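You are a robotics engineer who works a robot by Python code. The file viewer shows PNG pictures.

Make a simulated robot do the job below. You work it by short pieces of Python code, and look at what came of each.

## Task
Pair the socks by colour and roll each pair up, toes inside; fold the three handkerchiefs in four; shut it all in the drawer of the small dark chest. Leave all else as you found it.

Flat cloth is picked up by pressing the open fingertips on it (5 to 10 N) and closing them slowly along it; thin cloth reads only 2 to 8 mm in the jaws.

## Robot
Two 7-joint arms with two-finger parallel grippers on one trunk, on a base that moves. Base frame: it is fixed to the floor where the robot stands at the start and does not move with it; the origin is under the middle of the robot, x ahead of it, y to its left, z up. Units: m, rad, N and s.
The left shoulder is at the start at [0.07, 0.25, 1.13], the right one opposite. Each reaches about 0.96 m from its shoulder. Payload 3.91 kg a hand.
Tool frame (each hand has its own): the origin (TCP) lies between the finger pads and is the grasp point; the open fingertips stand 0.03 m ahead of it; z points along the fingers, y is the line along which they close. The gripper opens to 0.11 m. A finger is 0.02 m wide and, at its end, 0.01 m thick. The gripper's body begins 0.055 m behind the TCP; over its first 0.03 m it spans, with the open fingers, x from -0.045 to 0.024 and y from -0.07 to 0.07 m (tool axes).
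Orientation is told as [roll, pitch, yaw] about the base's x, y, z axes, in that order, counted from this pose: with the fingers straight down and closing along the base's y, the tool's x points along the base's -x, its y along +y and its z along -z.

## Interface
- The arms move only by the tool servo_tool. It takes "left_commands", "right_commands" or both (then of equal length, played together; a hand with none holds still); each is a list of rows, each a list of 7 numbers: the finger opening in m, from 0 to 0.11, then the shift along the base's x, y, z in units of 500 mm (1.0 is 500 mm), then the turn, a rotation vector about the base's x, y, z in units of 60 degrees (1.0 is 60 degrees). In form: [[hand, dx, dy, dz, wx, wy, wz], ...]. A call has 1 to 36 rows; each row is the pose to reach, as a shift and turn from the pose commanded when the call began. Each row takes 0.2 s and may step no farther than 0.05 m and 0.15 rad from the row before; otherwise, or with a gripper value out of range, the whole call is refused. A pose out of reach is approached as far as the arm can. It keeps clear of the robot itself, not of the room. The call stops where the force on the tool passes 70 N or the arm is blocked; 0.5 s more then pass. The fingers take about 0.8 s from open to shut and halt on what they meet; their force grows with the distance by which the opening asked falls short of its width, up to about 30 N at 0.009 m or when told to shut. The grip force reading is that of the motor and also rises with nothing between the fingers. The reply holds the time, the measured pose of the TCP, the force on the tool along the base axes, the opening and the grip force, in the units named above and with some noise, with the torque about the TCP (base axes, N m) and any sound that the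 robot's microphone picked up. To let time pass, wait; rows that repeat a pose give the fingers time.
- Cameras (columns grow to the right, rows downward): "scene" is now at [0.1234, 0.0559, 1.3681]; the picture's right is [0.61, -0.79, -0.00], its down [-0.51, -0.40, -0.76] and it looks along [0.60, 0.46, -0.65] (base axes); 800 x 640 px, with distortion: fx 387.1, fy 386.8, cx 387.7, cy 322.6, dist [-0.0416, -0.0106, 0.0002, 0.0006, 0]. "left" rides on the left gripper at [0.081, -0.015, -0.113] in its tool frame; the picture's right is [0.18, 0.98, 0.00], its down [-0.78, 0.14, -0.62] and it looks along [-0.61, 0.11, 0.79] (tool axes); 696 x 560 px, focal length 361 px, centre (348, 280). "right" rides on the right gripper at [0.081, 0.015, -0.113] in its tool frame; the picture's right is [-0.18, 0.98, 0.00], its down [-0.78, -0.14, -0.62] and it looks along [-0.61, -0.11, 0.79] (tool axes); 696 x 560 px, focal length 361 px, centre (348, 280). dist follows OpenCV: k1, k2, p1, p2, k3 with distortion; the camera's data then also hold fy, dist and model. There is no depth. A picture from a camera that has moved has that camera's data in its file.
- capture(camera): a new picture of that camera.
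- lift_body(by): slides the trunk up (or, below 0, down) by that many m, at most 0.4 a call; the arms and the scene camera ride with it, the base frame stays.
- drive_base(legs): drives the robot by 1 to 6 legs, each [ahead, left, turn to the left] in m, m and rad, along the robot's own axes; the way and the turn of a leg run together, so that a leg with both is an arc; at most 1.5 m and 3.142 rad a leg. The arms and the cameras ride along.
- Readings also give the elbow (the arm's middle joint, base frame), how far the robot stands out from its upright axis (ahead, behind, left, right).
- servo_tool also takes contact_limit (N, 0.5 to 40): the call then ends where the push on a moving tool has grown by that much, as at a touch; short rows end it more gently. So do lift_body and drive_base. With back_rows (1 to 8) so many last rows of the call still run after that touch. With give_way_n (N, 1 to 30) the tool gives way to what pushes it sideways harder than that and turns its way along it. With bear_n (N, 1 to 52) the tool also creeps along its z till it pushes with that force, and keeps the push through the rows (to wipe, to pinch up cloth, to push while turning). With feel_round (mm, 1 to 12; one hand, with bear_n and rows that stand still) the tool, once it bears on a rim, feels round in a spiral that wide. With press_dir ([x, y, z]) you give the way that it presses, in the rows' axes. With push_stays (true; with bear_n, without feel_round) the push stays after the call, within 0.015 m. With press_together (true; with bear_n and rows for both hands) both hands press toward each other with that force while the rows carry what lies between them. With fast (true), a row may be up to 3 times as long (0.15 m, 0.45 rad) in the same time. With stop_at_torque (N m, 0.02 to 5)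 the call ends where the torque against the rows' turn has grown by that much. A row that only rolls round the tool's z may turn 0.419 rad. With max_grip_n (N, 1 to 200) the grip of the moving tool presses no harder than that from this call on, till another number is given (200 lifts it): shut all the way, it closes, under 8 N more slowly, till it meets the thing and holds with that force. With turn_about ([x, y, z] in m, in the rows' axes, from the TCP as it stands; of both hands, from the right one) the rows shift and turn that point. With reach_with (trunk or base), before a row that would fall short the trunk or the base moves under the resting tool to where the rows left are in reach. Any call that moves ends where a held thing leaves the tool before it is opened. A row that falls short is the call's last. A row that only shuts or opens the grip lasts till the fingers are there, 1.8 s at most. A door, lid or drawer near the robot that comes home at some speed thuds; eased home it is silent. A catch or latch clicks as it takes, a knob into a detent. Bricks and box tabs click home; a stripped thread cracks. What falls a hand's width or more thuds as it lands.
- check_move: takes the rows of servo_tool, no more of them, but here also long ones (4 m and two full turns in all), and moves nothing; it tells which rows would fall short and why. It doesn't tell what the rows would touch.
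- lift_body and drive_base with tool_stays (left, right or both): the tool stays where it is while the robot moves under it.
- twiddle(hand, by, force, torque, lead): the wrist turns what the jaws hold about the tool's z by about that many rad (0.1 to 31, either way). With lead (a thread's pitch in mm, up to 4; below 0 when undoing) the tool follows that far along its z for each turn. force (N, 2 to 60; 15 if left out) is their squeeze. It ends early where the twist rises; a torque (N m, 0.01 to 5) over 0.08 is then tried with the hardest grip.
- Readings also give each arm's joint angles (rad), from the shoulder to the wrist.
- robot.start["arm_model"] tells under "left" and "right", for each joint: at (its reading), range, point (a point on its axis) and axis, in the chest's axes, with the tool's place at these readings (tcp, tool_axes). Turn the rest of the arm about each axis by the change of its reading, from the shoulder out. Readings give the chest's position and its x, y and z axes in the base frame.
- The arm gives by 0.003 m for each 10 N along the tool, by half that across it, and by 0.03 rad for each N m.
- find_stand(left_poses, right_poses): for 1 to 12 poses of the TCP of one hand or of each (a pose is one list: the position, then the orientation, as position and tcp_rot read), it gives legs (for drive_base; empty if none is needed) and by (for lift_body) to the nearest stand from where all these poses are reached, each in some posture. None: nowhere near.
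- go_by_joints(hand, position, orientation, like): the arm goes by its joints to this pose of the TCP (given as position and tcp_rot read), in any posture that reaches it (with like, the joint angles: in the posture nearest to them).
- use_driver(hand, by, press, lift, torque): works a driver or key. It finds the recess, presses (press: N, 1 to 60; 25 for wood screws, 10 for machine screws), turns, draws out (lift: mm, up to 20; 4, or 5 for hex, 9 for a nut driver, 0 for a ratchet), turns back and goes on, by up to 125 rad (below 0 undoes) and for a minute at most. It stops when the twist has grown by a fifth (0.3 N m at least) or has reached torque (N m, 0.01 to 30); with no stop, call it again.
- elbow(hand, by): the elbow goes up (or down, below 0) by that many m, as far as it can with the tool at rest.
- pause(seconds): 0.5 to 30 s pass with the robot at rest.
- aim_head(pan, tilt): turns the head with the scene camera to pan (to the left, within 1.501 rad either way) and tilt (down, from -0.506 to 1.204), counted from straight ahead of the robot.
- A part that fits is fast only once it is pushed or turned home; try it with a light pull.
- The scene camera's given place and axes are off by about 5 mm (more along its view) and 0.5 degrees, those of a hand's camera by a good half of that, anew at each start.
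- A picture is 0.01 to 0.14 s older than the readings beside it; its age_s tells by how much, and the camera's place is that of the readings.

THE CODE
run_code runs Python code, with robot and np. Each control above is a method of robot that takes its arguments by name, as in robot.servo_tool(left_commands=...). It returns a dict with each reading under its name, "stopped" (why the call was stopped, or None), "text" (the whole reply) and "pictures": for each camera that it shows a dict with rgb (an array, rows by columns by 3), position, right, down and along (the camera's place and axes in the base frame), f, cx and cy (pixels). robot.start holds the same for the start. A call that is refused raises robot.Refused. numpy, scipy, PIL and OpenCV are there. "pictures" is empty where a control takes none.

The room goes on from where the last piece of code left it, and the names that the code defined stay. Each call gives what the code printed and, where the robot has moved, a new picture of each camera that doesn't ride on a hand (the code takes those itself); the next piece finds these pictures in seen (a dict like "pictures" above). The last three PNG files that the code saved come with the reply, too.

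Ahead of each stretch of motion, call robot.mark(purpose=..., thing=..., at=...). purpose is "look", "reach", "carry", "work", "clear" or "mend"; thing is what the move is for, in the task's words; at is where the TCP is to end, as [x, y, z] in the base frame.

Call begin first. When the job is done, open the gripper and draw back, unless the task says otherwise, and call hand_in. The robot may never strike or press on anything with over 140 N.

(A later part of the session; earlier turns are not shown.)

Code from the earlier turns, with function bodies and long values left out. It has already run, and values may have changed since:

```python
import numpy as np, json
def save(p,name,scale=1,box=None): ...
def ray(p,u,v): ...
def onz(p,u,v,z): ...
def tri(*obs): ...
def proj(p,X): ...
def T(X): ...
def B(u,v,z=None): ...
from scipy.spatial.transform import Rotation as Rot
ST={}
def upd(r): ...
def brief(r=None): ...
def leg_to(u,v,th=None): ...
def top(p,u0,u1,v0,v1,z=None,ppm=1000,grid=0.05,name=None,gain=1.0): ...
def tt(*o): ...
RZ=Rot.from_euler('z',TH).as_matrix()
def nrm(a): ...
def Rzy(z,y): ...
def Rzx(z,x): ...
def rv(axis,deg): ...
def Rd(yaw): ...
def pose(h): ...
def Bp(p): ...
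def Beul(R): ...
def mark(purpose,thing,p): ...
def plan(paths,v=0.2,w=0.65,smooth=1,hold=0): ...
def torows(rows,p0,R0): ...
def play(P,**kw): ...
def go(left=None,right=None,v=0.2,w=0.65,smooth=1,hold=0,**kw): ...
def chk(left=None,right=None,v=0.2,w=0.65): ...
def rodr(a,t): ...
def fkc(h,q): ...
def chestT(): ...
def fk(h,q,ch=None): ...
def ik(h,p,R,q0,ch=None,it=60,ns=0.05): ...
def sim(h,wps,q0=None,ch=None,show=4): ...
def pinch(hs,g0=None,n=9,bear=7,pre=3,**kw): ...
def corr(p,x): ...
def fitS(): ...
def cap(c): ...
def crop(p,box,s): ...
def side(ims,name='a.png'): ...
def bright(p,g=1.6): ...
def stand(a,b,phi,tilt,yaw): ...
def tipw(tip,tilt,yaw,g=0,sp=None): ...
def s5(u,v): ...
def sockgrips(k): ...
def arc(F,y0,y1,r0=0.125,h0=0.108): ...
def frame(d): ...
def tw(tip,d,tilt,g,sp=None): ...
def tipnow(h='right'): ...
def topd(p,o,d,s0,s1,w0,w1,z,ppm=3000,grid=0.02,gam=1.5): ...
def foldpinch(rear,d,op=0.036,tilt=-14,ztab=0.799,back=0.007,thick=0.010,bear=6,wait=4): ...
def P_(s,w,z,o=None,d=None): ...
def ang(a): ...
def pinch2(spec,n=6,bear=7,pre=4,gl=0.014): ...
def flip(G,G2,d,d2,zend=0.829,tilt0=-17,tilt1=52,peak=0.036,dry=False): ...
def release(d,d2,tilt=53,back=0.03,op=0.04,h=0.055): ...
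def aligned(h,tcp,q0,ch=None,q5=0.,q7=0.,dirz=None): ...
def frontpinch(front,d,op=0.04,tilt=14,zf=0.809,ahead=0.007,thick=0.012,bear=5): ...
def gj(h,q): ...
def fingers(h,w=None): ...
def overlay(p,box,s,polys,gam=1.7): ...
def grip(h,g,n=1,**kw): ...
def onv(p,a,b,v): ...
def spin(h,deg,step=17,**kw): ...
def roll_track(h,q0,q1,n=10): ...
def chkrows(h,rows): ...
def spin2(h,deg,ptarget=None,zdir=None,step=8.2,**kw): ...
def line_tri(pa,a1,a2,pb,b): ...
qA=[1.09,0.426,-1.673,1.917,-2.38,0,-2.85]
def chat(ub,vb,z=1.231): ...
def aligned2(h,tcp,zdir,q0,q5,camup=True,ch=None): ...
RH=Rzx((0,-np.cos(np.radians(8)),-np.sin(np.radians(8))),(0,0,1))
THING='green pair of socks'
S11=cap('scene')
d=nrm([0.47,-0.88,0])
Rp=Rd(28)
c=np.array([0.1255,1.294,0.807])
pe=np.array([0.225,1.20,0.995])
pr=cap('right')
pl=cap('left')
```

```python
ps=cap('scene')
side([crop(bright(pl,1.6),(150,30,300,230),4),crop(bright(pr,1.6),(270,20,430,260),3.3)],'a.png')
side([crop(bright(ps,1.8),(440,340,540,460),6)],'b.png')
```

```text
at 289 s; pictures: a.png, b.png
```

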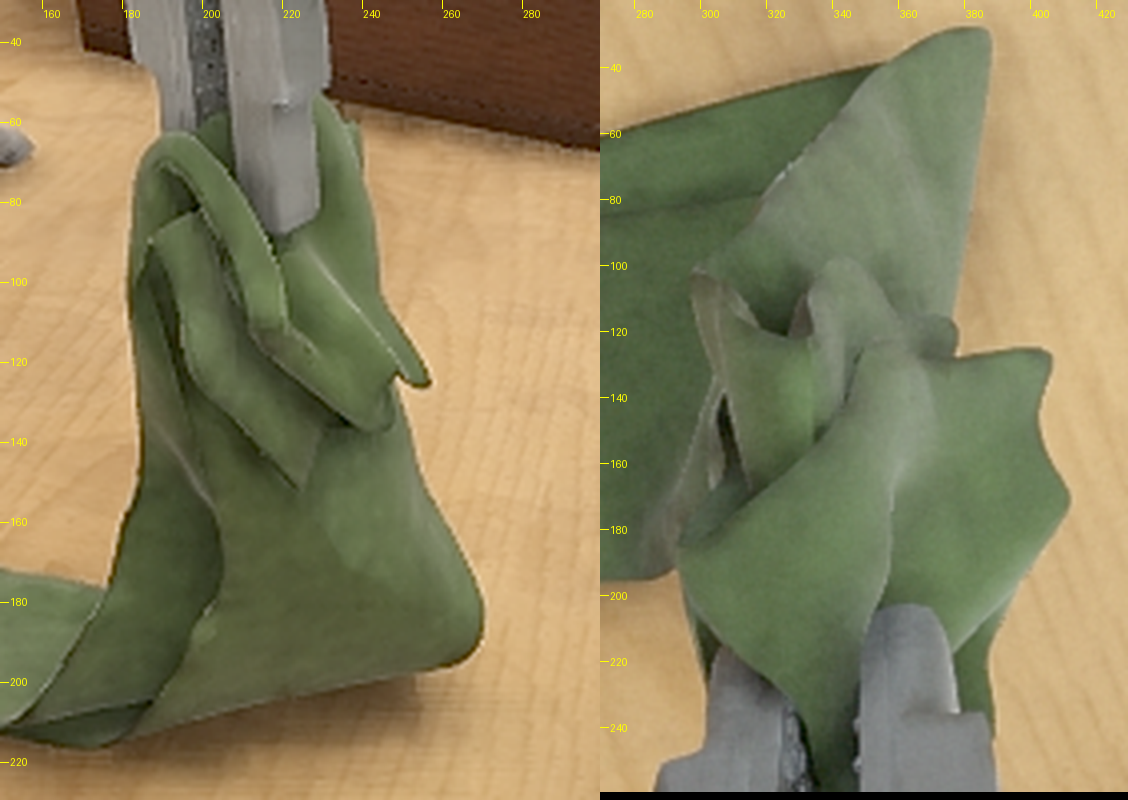

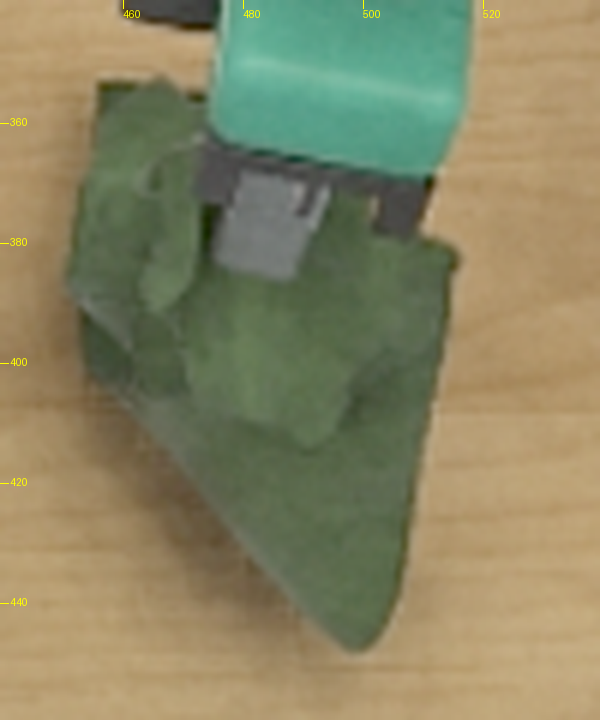

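```python
print('fingertip',np.round(tipnow('right'),3))
print('tipA',tt((ps,493,413),(pr,406,126),(pl,256,125)))
print('tipB',tt((pr,411,171),(pl,246,136)))
print('heel',tt((ps,500,447),(pr,387,29),(pl,268,192)))
for v in (1.20,1.22,1.24): print('low toe',v,np.round(onv(pl,224,151,v),3),'instep loop',np.round(onv(pl,192,64,v),3),'foot edge',np.round(onv(pl,184,140,v),3))
print('solefold',tt((ps,515,382),(pr,299,101)))
```

```text
fingertip [0.223 1.2   0.96 ]
tipA (array([0.188 , 1.1858, 0.913 ]), [0.0028, 0.007, 0.0059])
tipB (array([0.1927, 1.2119, 0.9089]), [0.0063, 0.0063])
heel (array([0.1771, 1.1543, 0.8088]), [0.0031, 0.009, 0.0073])
low toe 1.2 [0.227 1.2   0.88 ] instep loop [0.251 1.2   0.965] foot edge [0.27  1.2   0.885]
low toe 1.22 [0.221 1.22  0.892] instep loop [0.244 1.22  0.972] foot edge [0.262 1.22  0.896]
low toe 1.24 [0.215 1.24  0.903] instep loop [0.237 1.24  0.978] foot edge [0.254 1.24  0.907]
solefold (array([0.2187, 1.1499, 0.951 ]), [0.0033, 0.0033])
at 289 s; pictures: none, as the robot has not moved
```

```python
qH,pH,RH2,P,e=aligned('left',np.array([0.135,1.275,0.912]),qA,None,1.4,2.8,-np.sin(np.radians(8)))
print(np.round(qH,2),np.round(RH2,2),np.round(P[3],3),e)
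# set q7 so that the camera is straight up
def upfix(h,q,xdir=(0,0,1)):
    p,R,_,_=fk(h,q);Rt=Rzx(R[:,2],xdir);a=Rot.from_matrix(R.T@Rt).as_rotvec()[2];q=q.copy();q[6]-=a;return q
qH=upfix('left',qH);print(np.round(qH,2),np.round(fk('left',qH)[1],2))
qc=np.array(ST['left_joint angles'])
for k in np.linspace(0,1,7):
    p,R,P,A=fk('left',qc+(qH-qc)*k);print(np.round(p,3),np.round(R[:,2],2),np.round(R[:,0],2),'elb',np.round(P[3],3))
```

```text
[ 0.8   0.67 -1.62  2.08  1.4   0.    2.8 ] [[ 0.28 -0.96  0.09]
 [-0.11 -0.12 -0.99]
 [ 0.95  0.27 -0.14]] [0.073 1.824 1.004] 5.210323839044406e-12
[ 0.8   0.67 -1.62  2.08  1.4   0.    2.53] [[ 0.01 -1.    0.09]
 [-0.14 -0.09 -0.99]
 [ 0.99  0.   -0.14]]
[0.096 1.482 1.002] [ 0.   -0.99 -0.14] [-0.   -0.14  0.99] elb [-0.133  1.958  1.074]
[0.116 1.455 0.974] [ 0.06 -0.98 -0.17] [ 0.05 -0.17  0.98] elb [-0.109  1.942  1.045]
[0.132 1.422 0.952] [ 0.11 -0.98 -0.18] [ 0.09 -0.17  0.98] elb [-0.08   1.923  1.022]
[0.143 1.386 0.936] [ 0.13 -0.97 -0.19] [ 0.1  -0.18  0.98] elb [-0.045  1.901  1.006]
[0.147 1.347 0.925] [ 0.14 -0.97 -0.18] [ 0.09 -0.17  0.98] elb [-0.007  1.878  0.997]
[0.145 1.309 0.918] [ 0.13 -0.98 -0.16] [ 0.06 -0.16  0.99] elb [0.033 1.852 0.996]
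[0.135 1.275 0.912] [ 0.09 -0.99 -0.14] [ 0.01 -0.14  0.99] elb [0.073 1.824 1.004]
at 289 s; pictures: none, as the robot has not moved
```

```python
mark('reach',THING,(0.14,1.215,0.90))
r=gj('left',qH)
if not r['stopped']:
    r=go(left=[((0.14,1.213,0.90),RH,0.07)],right=[((0.222,1.20,1.012),Rd(76),0.0)],v=0.12,hold=1)
brief()
pr=cap('right');pl=cap('left');save(bright(pr,1.5),'a.png');save(bright(pl,1.5),'b.png')
```

```text
t=293.1 stop=None base=[-0.1395, 1.3372, 0.357] T=[-0.2313  1.3394] chestz=1.2312
 left: T=[0.1385 1.2332 0.9041] rot=[-0.024, 1.433, 1.927] F=[0.4, -0.3, 0.4] w=0.0468 g=0.0 q=[0.883, 0.55, -1.7, 1.998, 1.206, 0.03, 2.754] elb=[0.1085 1.7841 1.0058]
 right: T=[0.2229 1.1992 0.999 ] rot=[-0.002, 0.002, 1.655] F=[0.0, 0.2, -0.5] w=0.0075 g=6.3 q=[1.815, 0.688, -1.97, 2.169, -1.553, 1.267, -3.0] elb=[0.1528 0.8527 1.3019]
at 293 s; pictures: scene, a.png, b.png
```

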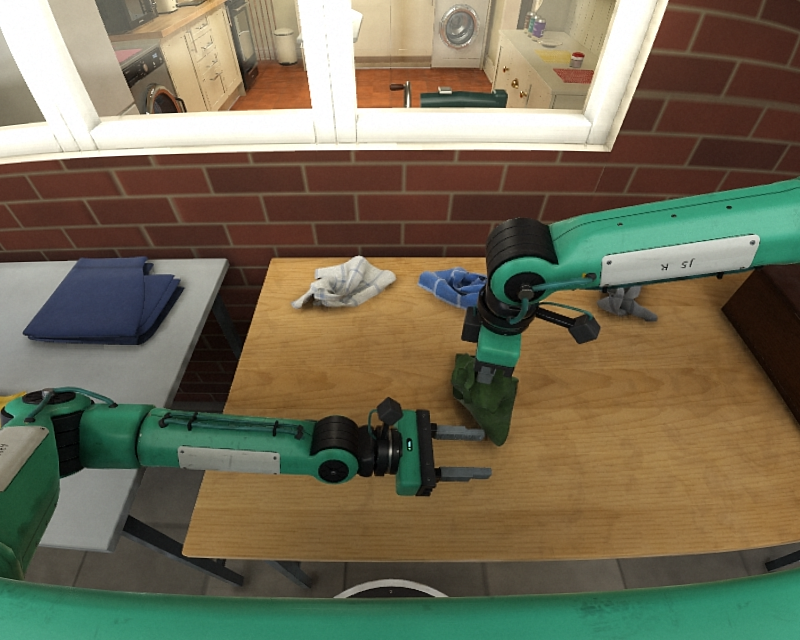

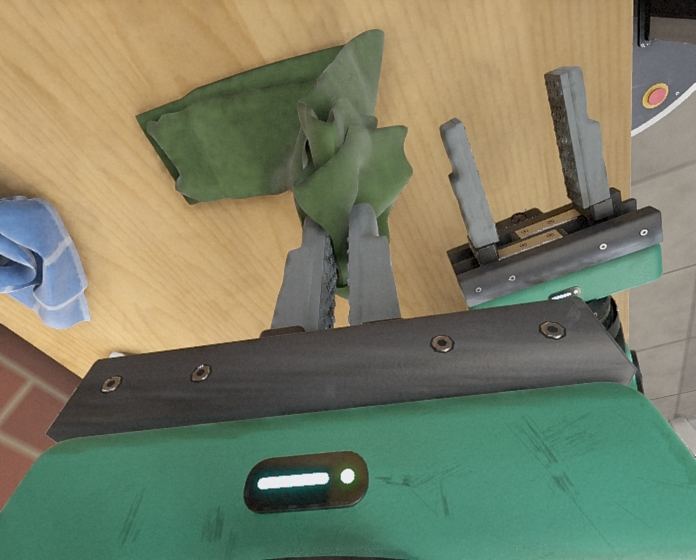

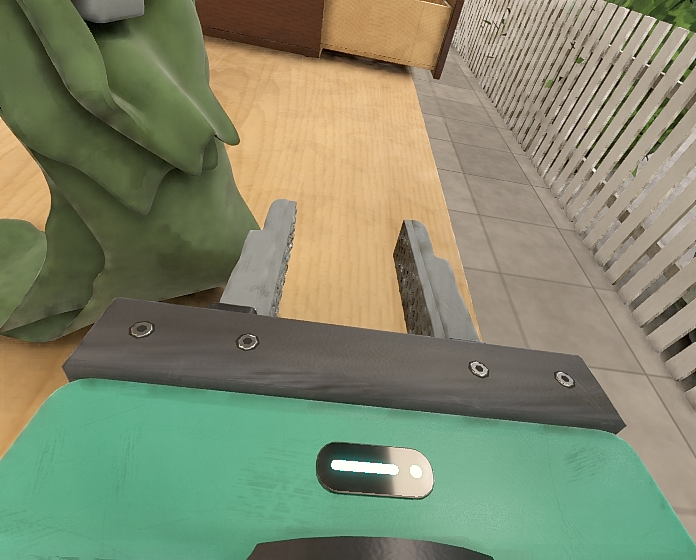

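```python
print(r['text'][:1500])
plo=pl;ps=cap('scene')
side([crop(bright(pl,1.5),(0,0,300,300),2.5),crop(bright(ps,1.8),(440,340,540,460),6)],'a.png')
print('tipA',tt((pr,406,126),(pl,238,142)))
print('tipB',tt((pr,411,171),(pl,198,173)))
for v in (1.21,1.225,1.24): print('low toe',v,np.round(onv(pl,147,213,v),3),np.round(onv(pl,20,135,v),3))
```

```text
clock: 293.1
left_position: [0.2442, 1.3652, 0.9041]
left_tcp_rot: [-0.024, 1.433, 1.927]
left_force: [0.4, -0.3, 0.4]
left_ft_torque: [0.11, -0.03, -0.04]
left_width: 0.0468
left_gripper_force: 0.0
left_joint angles: [0.883, 0.55, -1.7, 1.998, 1.206, 0.03, 2.754]
left_elbow: [0.0259, 1.8719, 1.0058]
right_position: [0.3352, 1.3624, 0.999]
right_tcp_rot: [-0.002, 0.002, 1.655]
right_force: [0.0, 0.2, -0.5]
right_ft_torque: [-0.02, -0.01, -0.02]
right_width: 0.0075
right_gripper_force: 6.3
right_joint angles: [1.815, 0.688, -1.97, 2.169, -1.553, 1.267, -3.0]
right_elbow: [0.389, 1.013, 1.3019]
right hand out of reach, approached as far as the arm can: row 3 (row 3: joint 7 at its end (1 is at the shoulder); short by 0.006 m and 0.017 rad)
left joints allow a turn about the tool's z of: [6.283, -0.349]
right joints allow a turn about the tool's z of: [5.934, 0.0]
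trunk travel left (down, up): [-0.666, 0.274]
robot x, y, heading: [-0.1395, 1.3372, 0.357]
stands out: [0.52, 0.29, 0.51, 0.57]
chest position: [-0.1358, 1.3406, 1.2312]
chest axes: [[0.9382, 0.3462, -0.0035], [-0.3462, 0.9382, 0.0002], [0.0034, 0.001, 1.0]]
head pan, tilt: [0.0, 0.848]
tipA (array([0.1867, 1.186 , 0.9225]), [0.0056, 0.0056])
tipB (array([0.1935, 1.2111, 0.9199]), [0.0071, 0.0071])
low toe 1.21 [0.226 1.21  0.895] [0.265 1.21  0.921]
low toe 1.225 [0.217 1.225 0.907] [0.252 1.225 0.931]
low toe 1.24 [0.208 1.24  0.92 ] [0.238 1.24  0.94 ]
at 293 s; pictures: a.png
```

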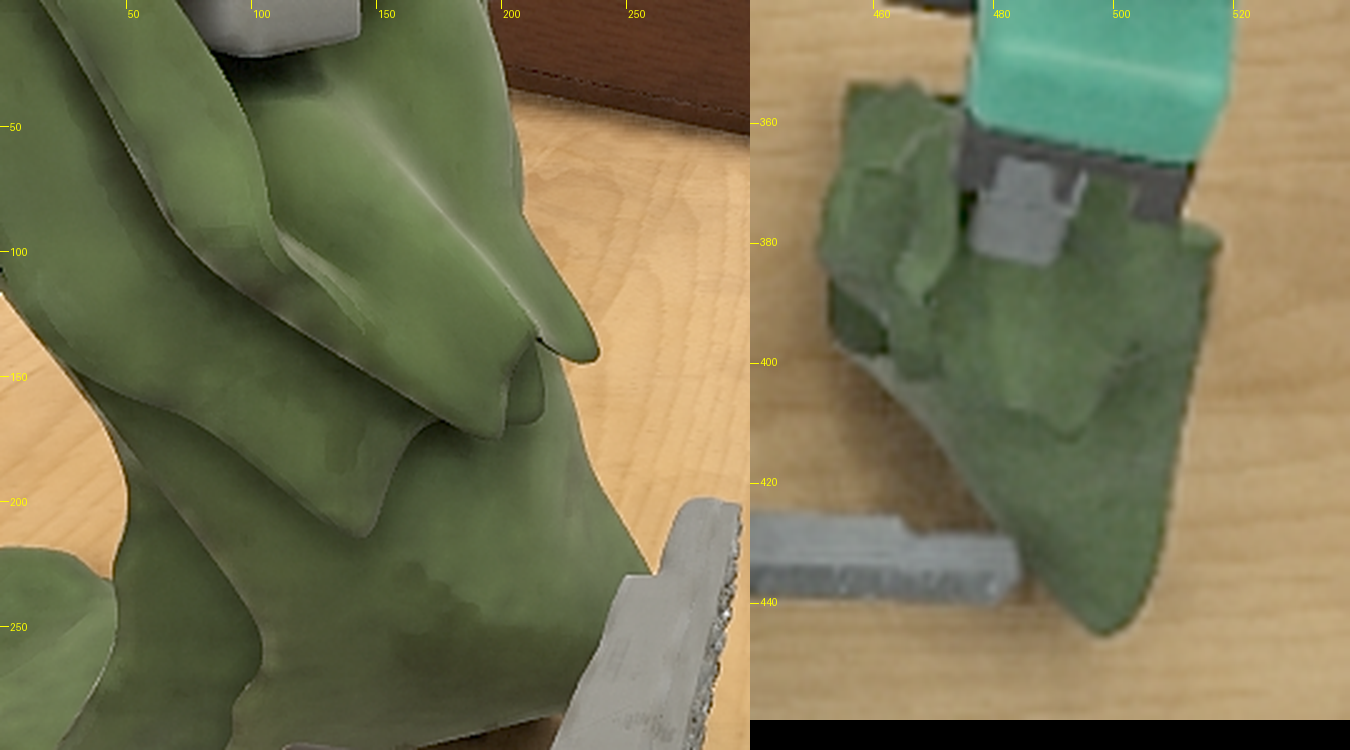

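```python
mark('work',THING,(0.152,1.20,0.985))
Ry=Rd(70)
r=go(left=[((0.143,1.21,0.897),RH,0.068),(None,None,None),(None,None,None)],
     right=[((0.21,1.20,1.015),Ry,0.0),((0.152,1.20,1.015),Ry,0.0),((0.150,1.20,0.985),Ry,0.0)],v=0.09,hold=1)
brief()
pr=cap('right');pl=cap('left');save(bright(pr,1.5),'a.png');save(bright(pl,1.5),'b.png')
```

```text
t=295.9 stop=None base=[-0.1395, 1.3372, 0.357] T=[-0.2313  1.3394] chestz=1.2317
 left: T=[0.143  1.2101 0.8969] rot=[0.007, 1.426, 1.927] F=[0.3, -0.4, 0.5] w=0.0687 g=0.1 q=[0.986, 0.468, -1.812, 1.934, 1.306, 0.105, 2.724] elb=[0.1407 1.7551 1.0259]
 right: T=[0.1503 1.1991 0.9849] rot=[-0.002, 0.002, 1.576] F=[-0.2, 0.0, 0.2] w=0.0075 g=6.6 q=[1.785, 0.702, -1.99, 2.365, -1.658, 1.262, -2.723] elb=[0.1509 0.8479 1.291 ]
at 296 s; pictures: scene, a.png, b.png
```

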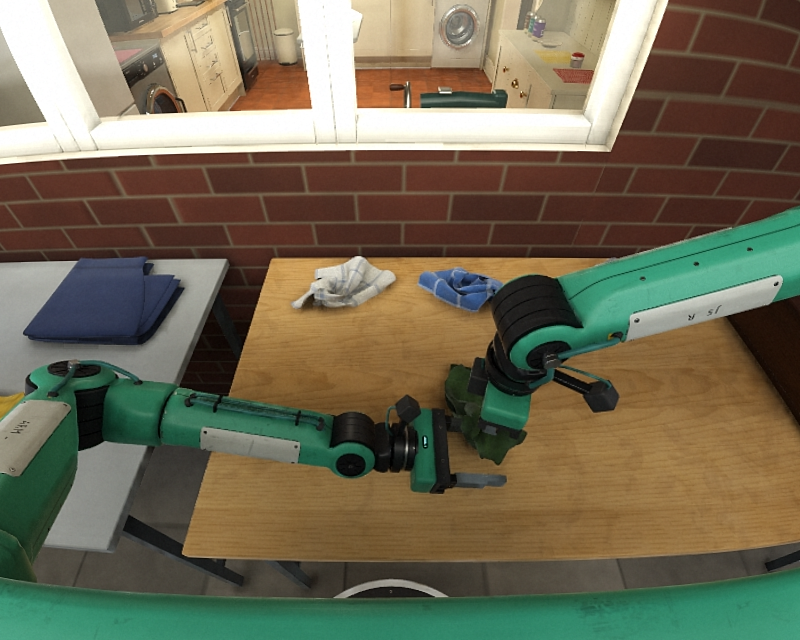

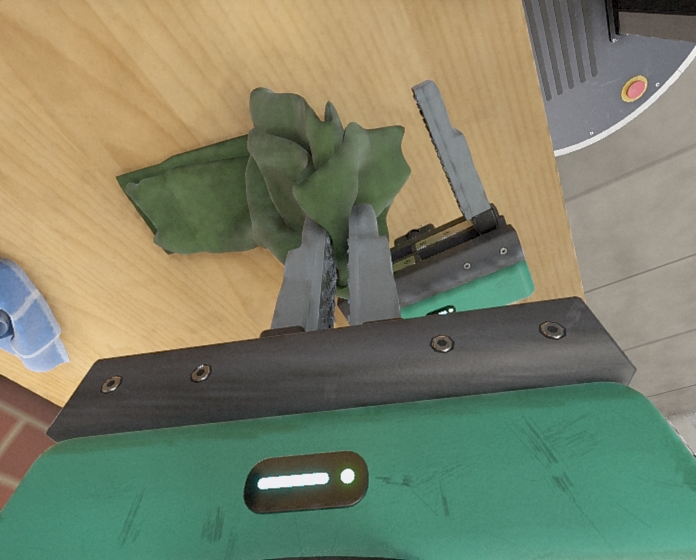

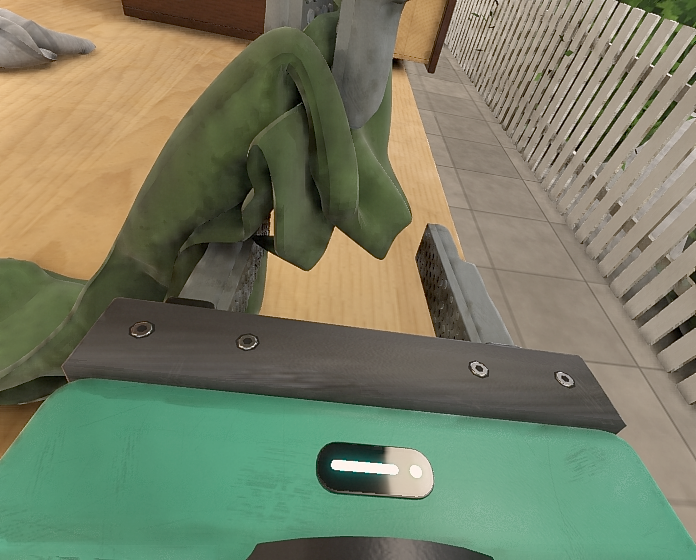

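```python
mark('work',THING,(0.146,1.208,0.897))
P=plan({'left':[((0.144,1.208,0.897),RH,0.06),((0.147,1.208,0.897),RH,0.016)],'right':[((0.150,1.20,0.964),Ry,0.0),((0.149,1.20,0.962),Ry,0.0,0.003)]},v=0.06,smooth=0)
l=P['left'][-1];rr=P['right'][-1]
P['left']+=[(l[0],l[1],0.0)]*3;P['right']+=[rr]*3
r=play(P)
brief()
pr=cap('right');pl=cap('left');save(bright(pr,1.5),'a.png');save(bright(pl,1.5),'b.png')
```

```text
t=299.9 stop=None base=[-0.1395, 1.3372, 0.357] T=[-0.2313  1.3394] chestz=1.2326
 left: T=[0.1467 1.2074 0.897 ] rot=[0.001, 1.433, 1.925] F=[0.3, 0.1, 0.1] w=0.0054 g=30.1 q=[1.005, 0.457, -1.831, 1.92, 1.3, 0.129, 2.742] elb=[0.1465 1.7511 1.031 ]
 right: T=[0.1484 1.2004 0.9621] rot=[0.0, 0.002, 1.576] F=[-0.4, -0.4, 0.1] w=0.0075 g=6.8 q=[1.747, 0.684, -2.028, 2.353, -1.724, 1.232, -2.7] elb=[0.1573 0.8531 1.2798]
at 300 s; pictures: scene, a.png, b.png
```

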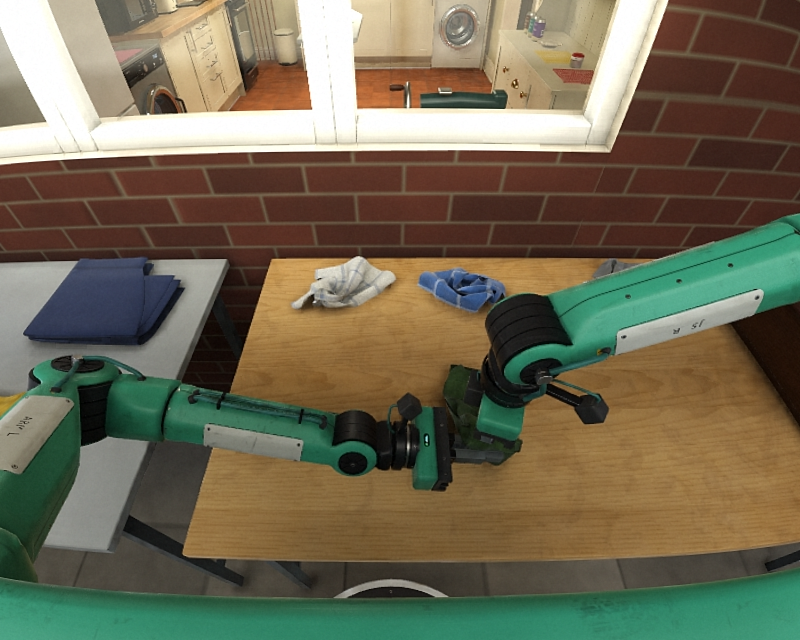

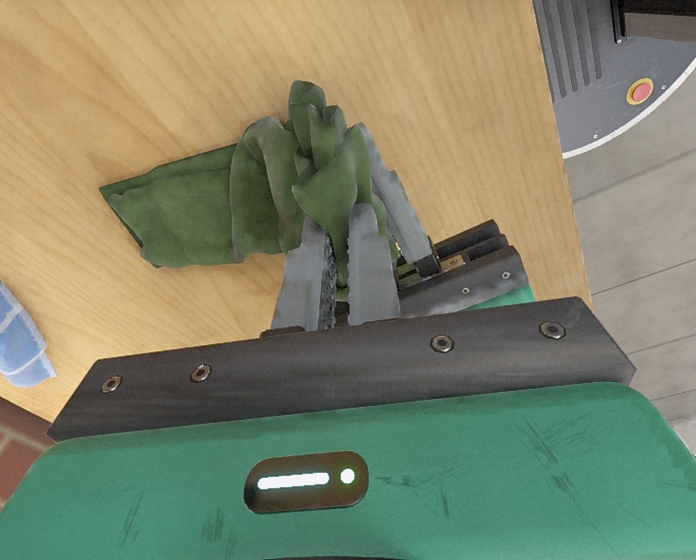

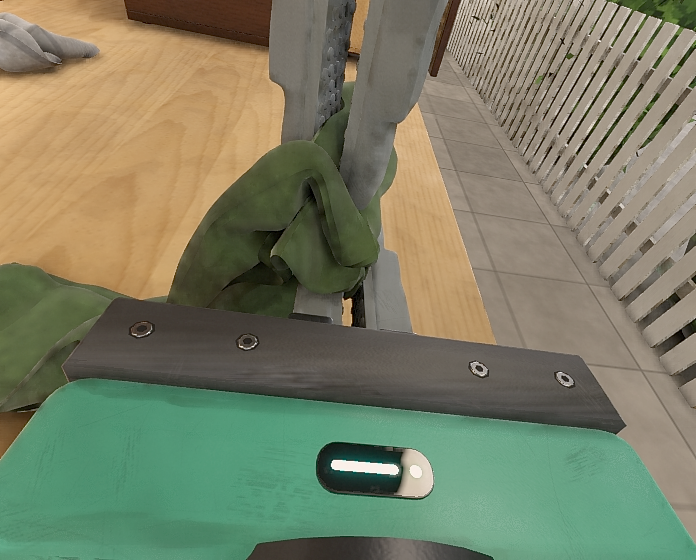

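```python
mark('clear',THING,(0.20,1.03,1.06))
r=go(right=[((0.149,1.20,0.966),Ry,0.03,0.02),((0.152,1.195,1.015),Ry,0.035,0.12),((0.20,1.03,1.06),Rd(45),0.07,0.2)])
pl=cap('left');save(bright(pl,1.5),'a.png')
def wind(tcp,tilt,q5,q7):
    q,p,R,P,e=aligned('left',np.array(tcp),np.array(ST['left_joint angles']),None,q5,q7,-np.sin(np.radians(tilt)))
    qc=np.array(ST['left_joint angles'])
    print('target',np.round(q,2),'dir',np.round(R[:,2],2),'x',np.round(R[:,0],2),'elb',np.round(P[3],3),'turn',round(np.degrees(q[4]+q[6]-qc[4]-qc[6])))
    return q
q1=wind((0.16,1.195,0.965),6,0.1,1.0)
qc=np.array(ST['left_joint angles'])
for k in np.linspace(0,1,6):
    p,R,P,A=fk('left',qc+(q1-qc)*k);print(np.round(p,3),'cam z',round((p+R@[0.115,-0.015,-0.113])[2],3))
```

```text
target [ 1.01  0.46 -1.67  1.99  0.1   0.    1.  ] dir [-0.01 -0.99 -0.1 ] x [-0.13  0.1  -0.99] elb [0.148 1.751 1.035] turn -169
[0.145 1.206 0.898] cam z 1.028
[0.144 1.203 0.913] cam z 1.03
[0.145 1.2   0.926] cam z 0.995
[0.148 1.198 0.938] cam z 0.94
[0.153 1.197 0.951] cam z 0.89
[0.16  1.195 0.965] cam z 0.866
at 302 s; pictures: scene, a.png
```

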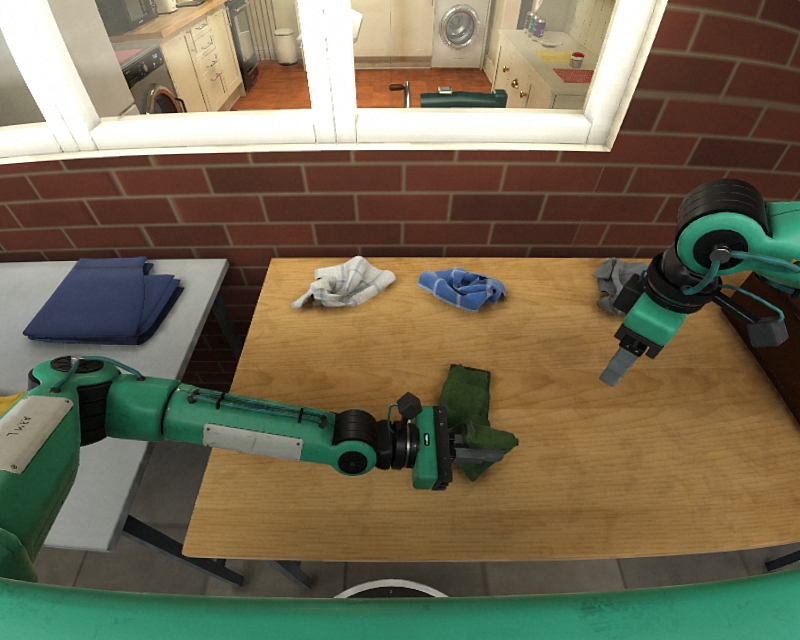

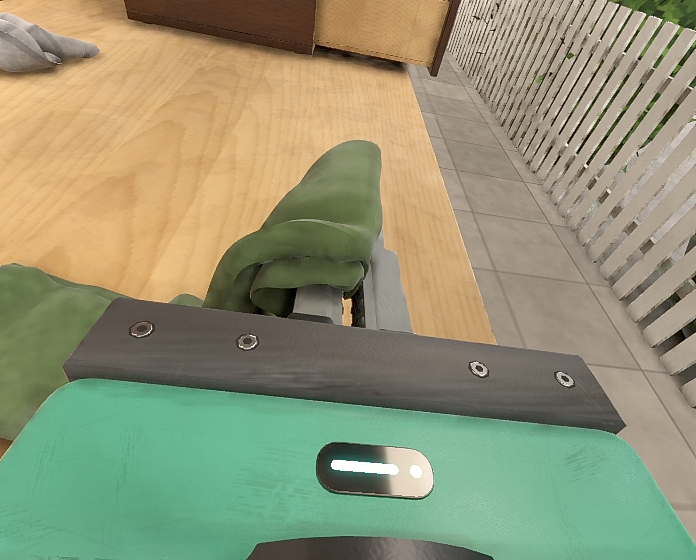

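```python
mark('work',THING,(0.16,1.195,0.965))
try:
    r=gj('left',q1)
except robot.Refused as e: print('REFUSED',e)
brief()
ps=cap('scene');pl=cap('left');save(bright(pl,1.5),'a.png');side([crop(bright(ps,1.8),(400,340,580,500),5)],'b.png')
```

```text
REFUSED it found no way there; nothing moved
t=302.4 stop=None base=[-0.1395, 1.3372, 0.357] T=[-0.2313  1.3394] chestz=1.2309
 left: T=[0.1468 1.2069 0.897 ] rot=[-0.002, 1.431, 1.922] F=[0.4, -0.4, 0.6] w=0.0054 g=29.8 q=[1.004, 0.459, -1.826, 1.922, 1.304, 0.124, 2.74] elb=[0.1457 1.7514 1.0299]
 right: T=[0.2007 1.0292 1.0596] rot=[-0.002, -0.004, 1.136] F=[0.0, 0.2, 0.1] w=0.0702 g=0.2 q=[2.007, 1.203, -2.002, 2.271, -1.473, 1.452, -2.896] elb=[-0.0113  0.7254  1.292 ]
at 302 s; pictures: scene, a.png, b.png
```

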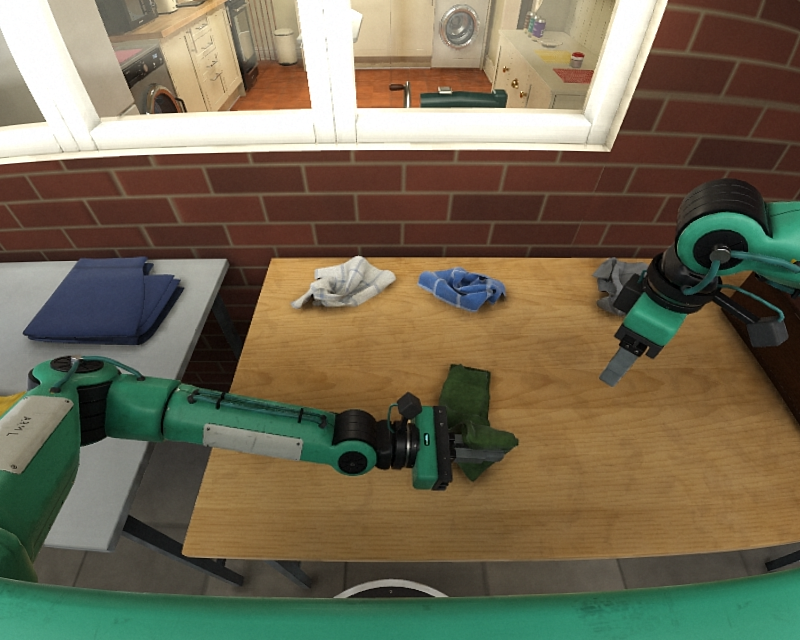

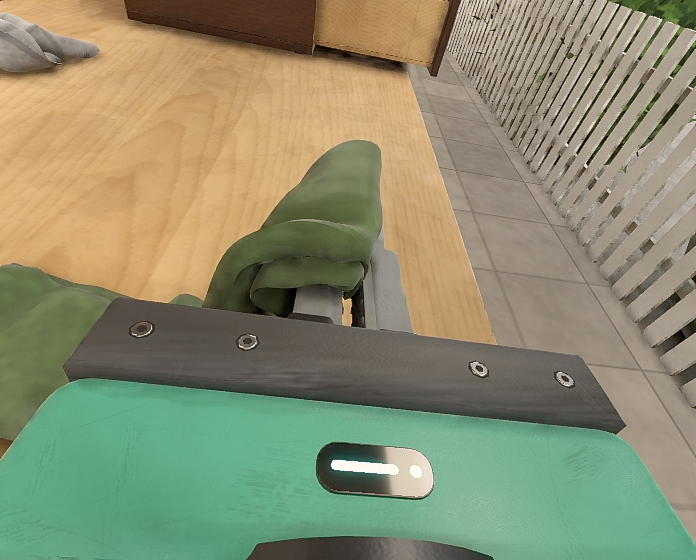

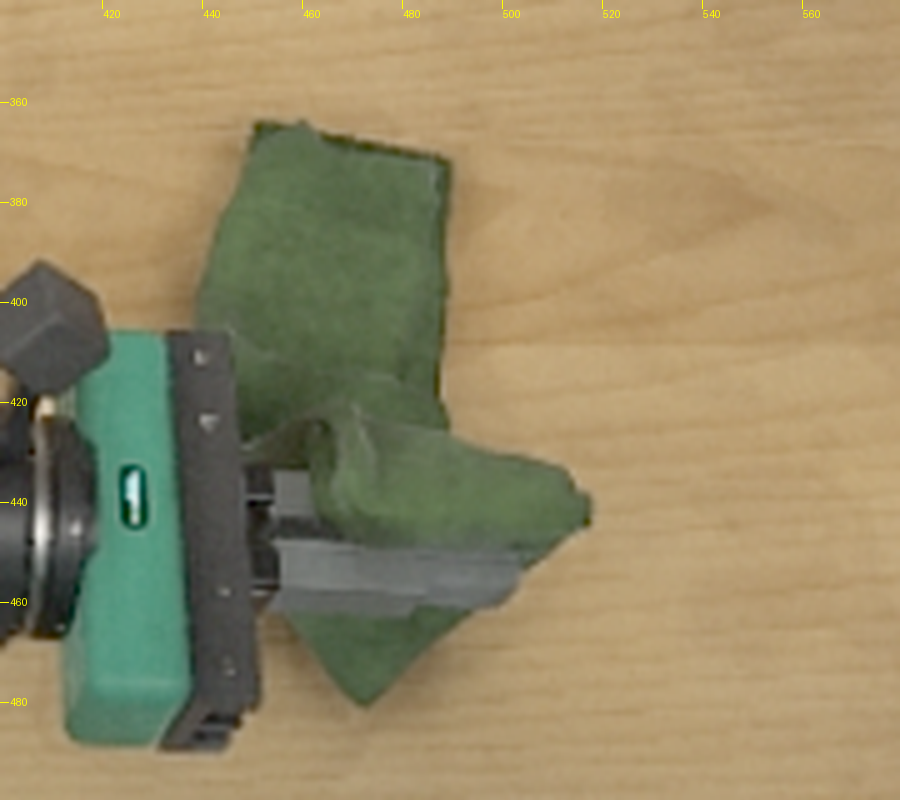

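```python
def zd(tilt,du=0.0): return nrm((du,-np.cos(np.radians(tilt)),-np.sin(np.radians(tilt))))
r=spin2('left',100,(0.155,1.195,0.955),zd(7))
print(ST['left_joint angles'],np.round(T(ST['left_elbow']),3))
if not r['stopped'] and T(ST['left_elbow'])[2]>0.97:
    r=spin2('left',80,(0.16,1.19,0.97),zd(7))
brief()
ps=cap('scene');pl=cap('left');save(bright(pl,1.5),'a.png');side([crop(bright(ps,1.8),(400,340,580,500),5)],'b.png')
```

```text
[0.979, 0.464, -1.665, 1.997, 0.55, -0.035, 1.784] [0.142 1.753 1.025]
t=308.8 stop=None base=[-0.1395, 1.3372, 0.357] T=[-0.2313  1.3394] chestz=1.2309
 left: T=[0.1611 1.1901 0.9708] rot=[-0.035, -1.445, -1.185] F=[0.8, -0.2, 0.1] w=0.0048 g=29.6 q=[1.045, 0.447, -1.691, 2.004, -0.082, -0.049, 1.08] elb=[0.1569 1.7471 1.0441]
 right: T=[0.2005 1.0289 1.0594] rot=[0.002, -0.006, 1.135] F=[0.0, 0.2, 0.0] w=0.0702 g=0.0 q=[2.005, 1.204, -2.002, 2.271, -1.471, 1.452, -2.896] elb=[-0.0114  0.7246  1.2909]
at 309 s; pictures: scene, a.png, b.png
```

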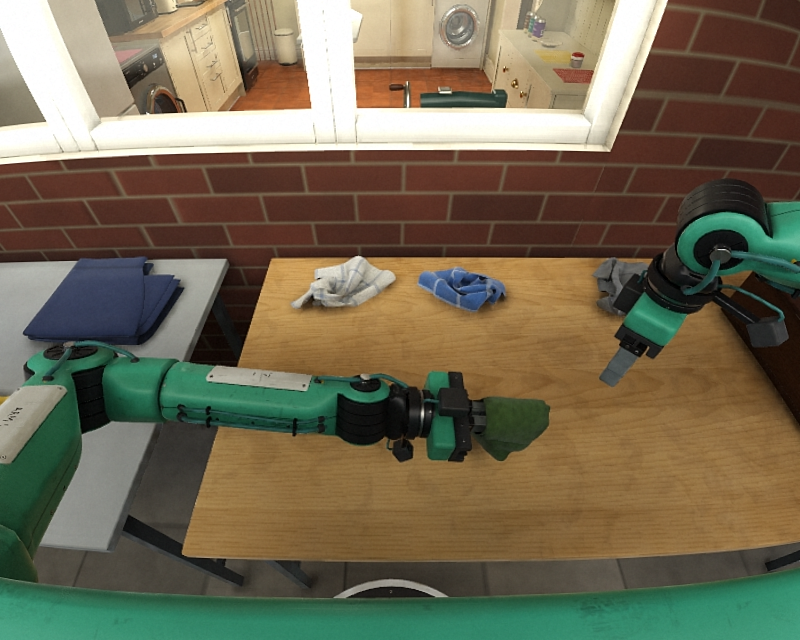

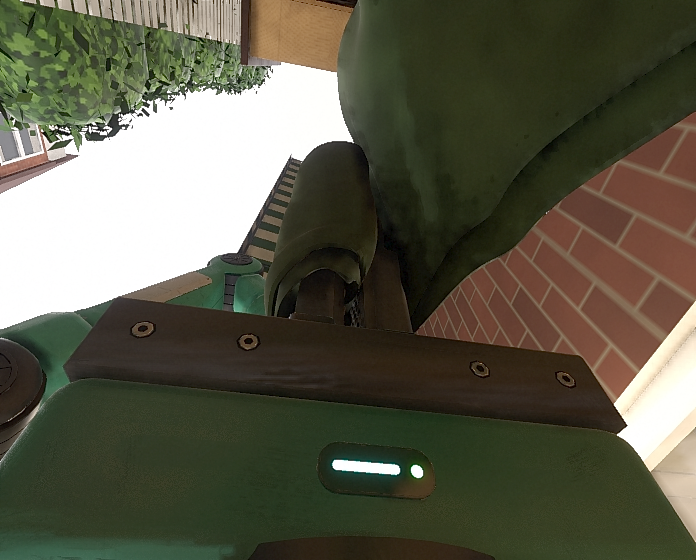

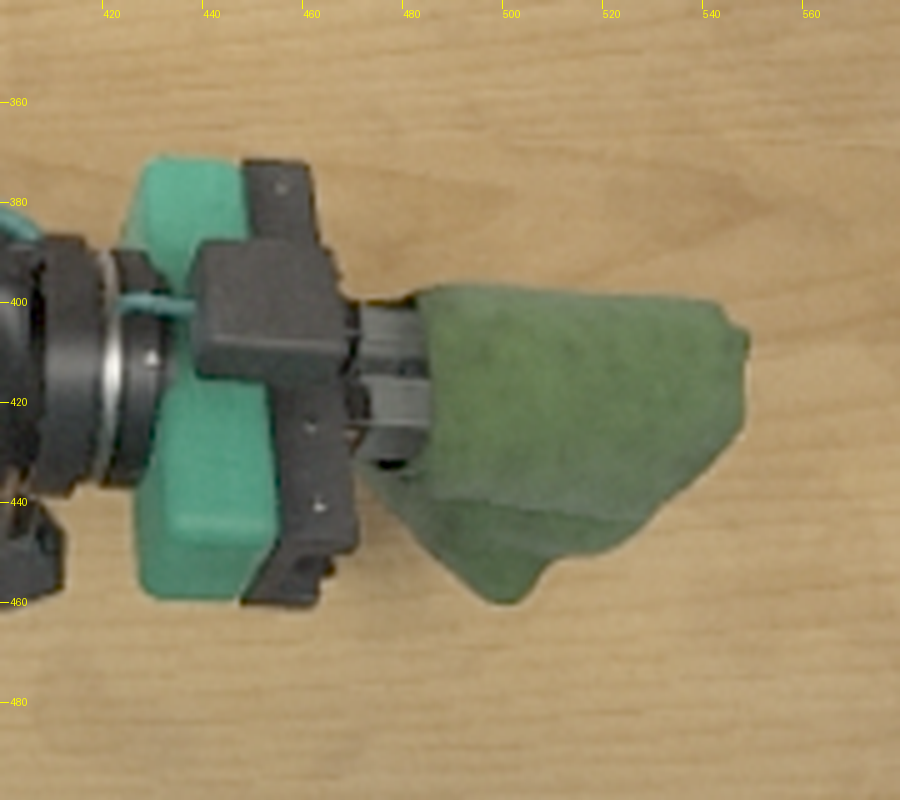

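```python
pr=cap('right');save(bright(pr,1.5),'c.png')
r=spin2('left',125,(0.16,1.19,0.97),zd(10,0.02))
brief()
ps=cap('scene');pl=cap('left');save(bright(pl,1.5),'a.png');side([crop(bright(ps,1.8),(400,340,580,500),5)],'b.png')
```

```text
t=312.7 stop=None base=[-0.1395, 1.3372, 0.357] T=[-0.2313  1.3394] chestz=1.2306
 left: T=[0.1596 1.1901 0.97  ] rot=[1.358, 0.601, -2.897] F=[0.1, -0.5, 0.4] w=0.0045 g=30.4 q=[1.354, 0.367, -2.009, 2.025, -1.093, -0.281, 0.106] elb=[0.208  1.7187 1.1411]
 right: T=[0.2005 1.0287 1.0594] rot=[0.002, -0.004, 1.135] F=[0.2, -0.5, 0.4] w=0.0702 g=0.1 q=[2.007, 1.204, -2.002, 2.271, -1.471, 1.452, -2.896] elb=[-0.0114  0.7246  1.2909]
at 313 s; pictures: scene, c.png, a.png, b.png
```

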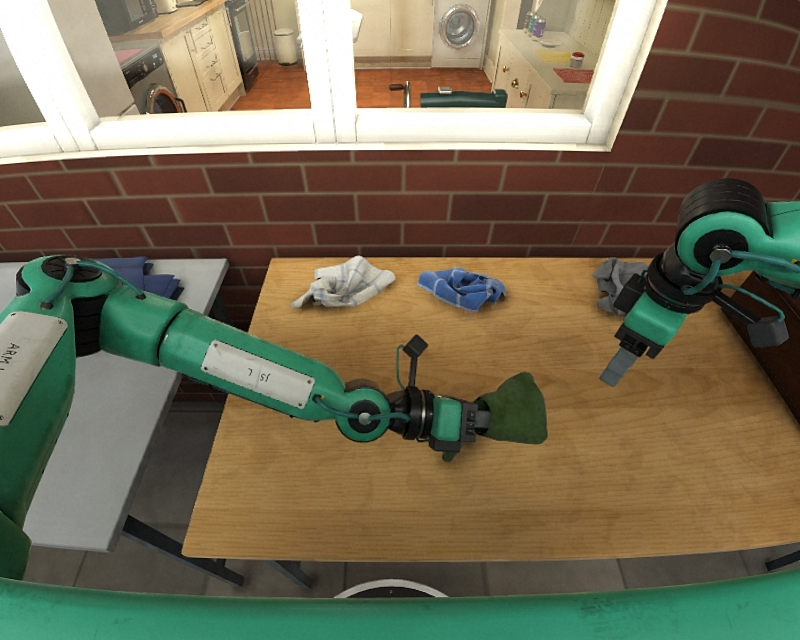

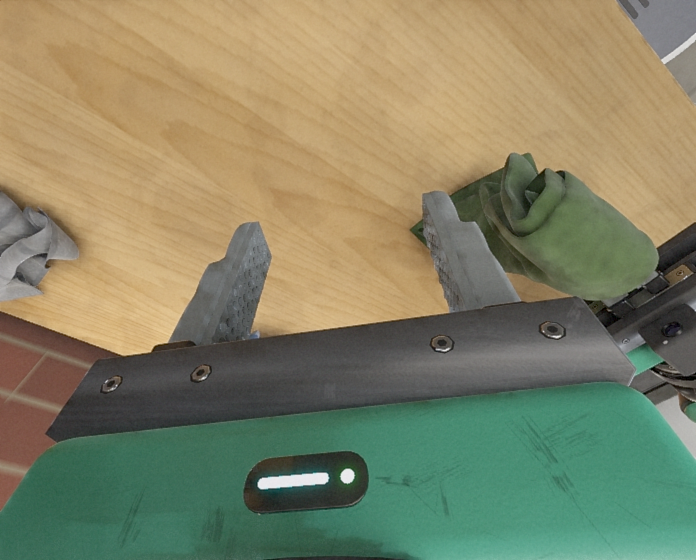

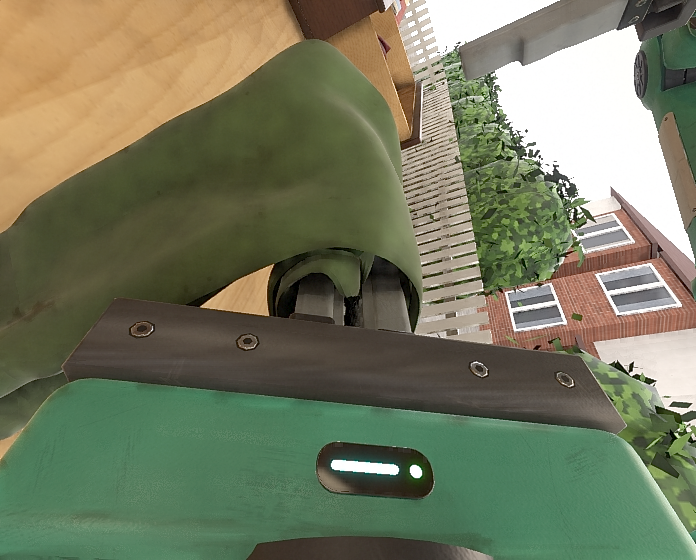

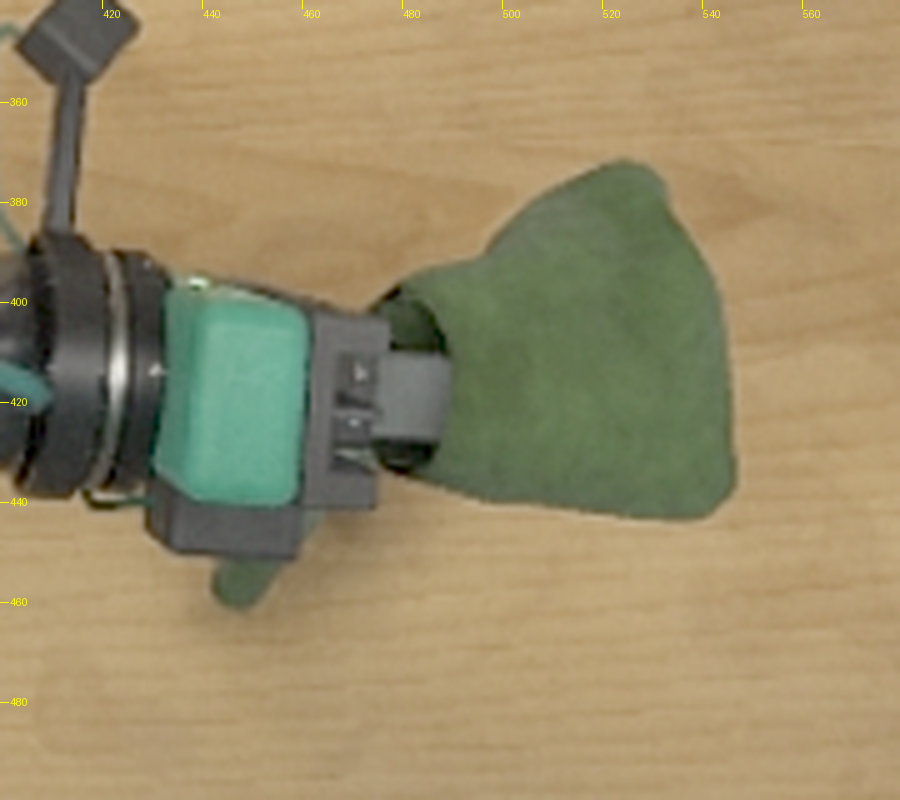

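```python
pr=cap('right');side([crop(bright(pr,1.5),(396,100,696,360),3)],'a.png')
print(np.round(T(pl['position']),3))
for u in(0.17,0.19,0.21):
    for nm,(x,y) in dict(instep=(290,258),instep2=(190,303),heel=(315,42),back1=(130,147),back2=(15,222)).items():
        o,dd=ray(pl,x,y);oT=T(o);dT=RZ.T@dd;print(u,nm,np.round(oT+dT*(u-oT[0])/dT[0],3),end='; ')
    print()
print(tt((ps,526,373),(pl,315,42)))
for z in (0.8,0.83,0.86): print(np.round(T(onz(ps,447,460,z)),3))
```

```text
[0.233 1.296 1.023]
0.17 instep [0.17  1.189 0.949]; 0.17 instep2 [0.17  1.202 0.903]; 0.17 heel [ 0.17  -0.832  0.415]; 0.17 back1 [ 0.17  -0.383 -0.603]; 0.17 back2 [ 0.17   0.457 -0.412]; 
0.19 instep [0.19  1.223 0.973]; 0.19 instep2 [0.19  1.232 0.941]; 0.19 heel [ 0.19  -0.154  0.609]; 0.19 back1 [ 0.19   0.152 -0.085]; 0.19 back2 [0.19  0.724 0.045]; 
0.21 instep [0.21  1.257 0.996]; 0.21 instep2 [0.21  1.262 0.98 ]; 0.21 heel [0.21  0.524 0.803]; 0.21 back1 [0.21  0.687 0.433]; 0.21 back2 [0.21  0.992 0.503]; 
(array([0.2256, 1.1381, 0.9761]), [0.0032, 0.0032])
[0.163 1.244 0.8  ]
[0.152 1.248 0.83 ]
[0.14  1.253 0.86 ]
at 313 s; pictures: a.png
```

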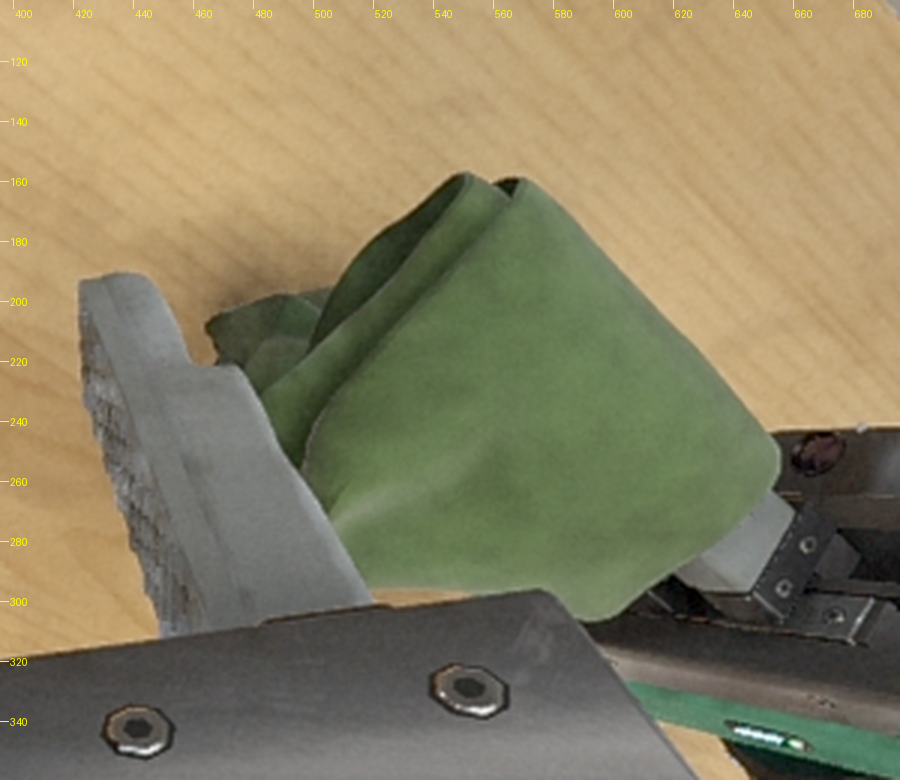

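```python
r=spin2('left',105,(0.16,1.19,0.975),zd(15,0.02))
print([l for l in r['text'].split('\n') if 'allow' in l or 'reach' in l])
brief()
ps=cap('scene');pl=cap('left');pr=cap('right');save(bright(pl,1.5),'a.png');side([crop(bright(ps,1.8),(400,340,580,500),4),crop(bright(pr,1.5),(396,100,696,360),2.4)],'b.png')
```

```text
["left joints allow a turn about the tool's z of: [1.745, -6.283]"]
t=316.1 stop=None base=[-0.1395, 1.3372, 0.357] T=[-0.2313  1.3394] chestz=1.2305
 left: T=[0.1603 1.1899 0.9745] rot=[-1.241, 0.67, 0.583] F=[0.6, -0.3, 0.0] w=0.0042 g=29.9 q=[1.656, 0.199, -2.281, 2.053, -1.059, -0.511, -1.503] elb=[0.2332 1.6563 1.252 ]
 right: T=[0.2006 1.0289 1.0594] rot=[0.002, -0.004, 1.135] F=[0.0, -0.5, 0.4] w=0.0702 g=0.1 q=[2.007, 1.204, -2.002, 2.271, -1.47, 1.452, -2.896] elb=[-0.0111  0.7254  1.2911]
at 317 s; pictures: scene, a.png, b.png
```

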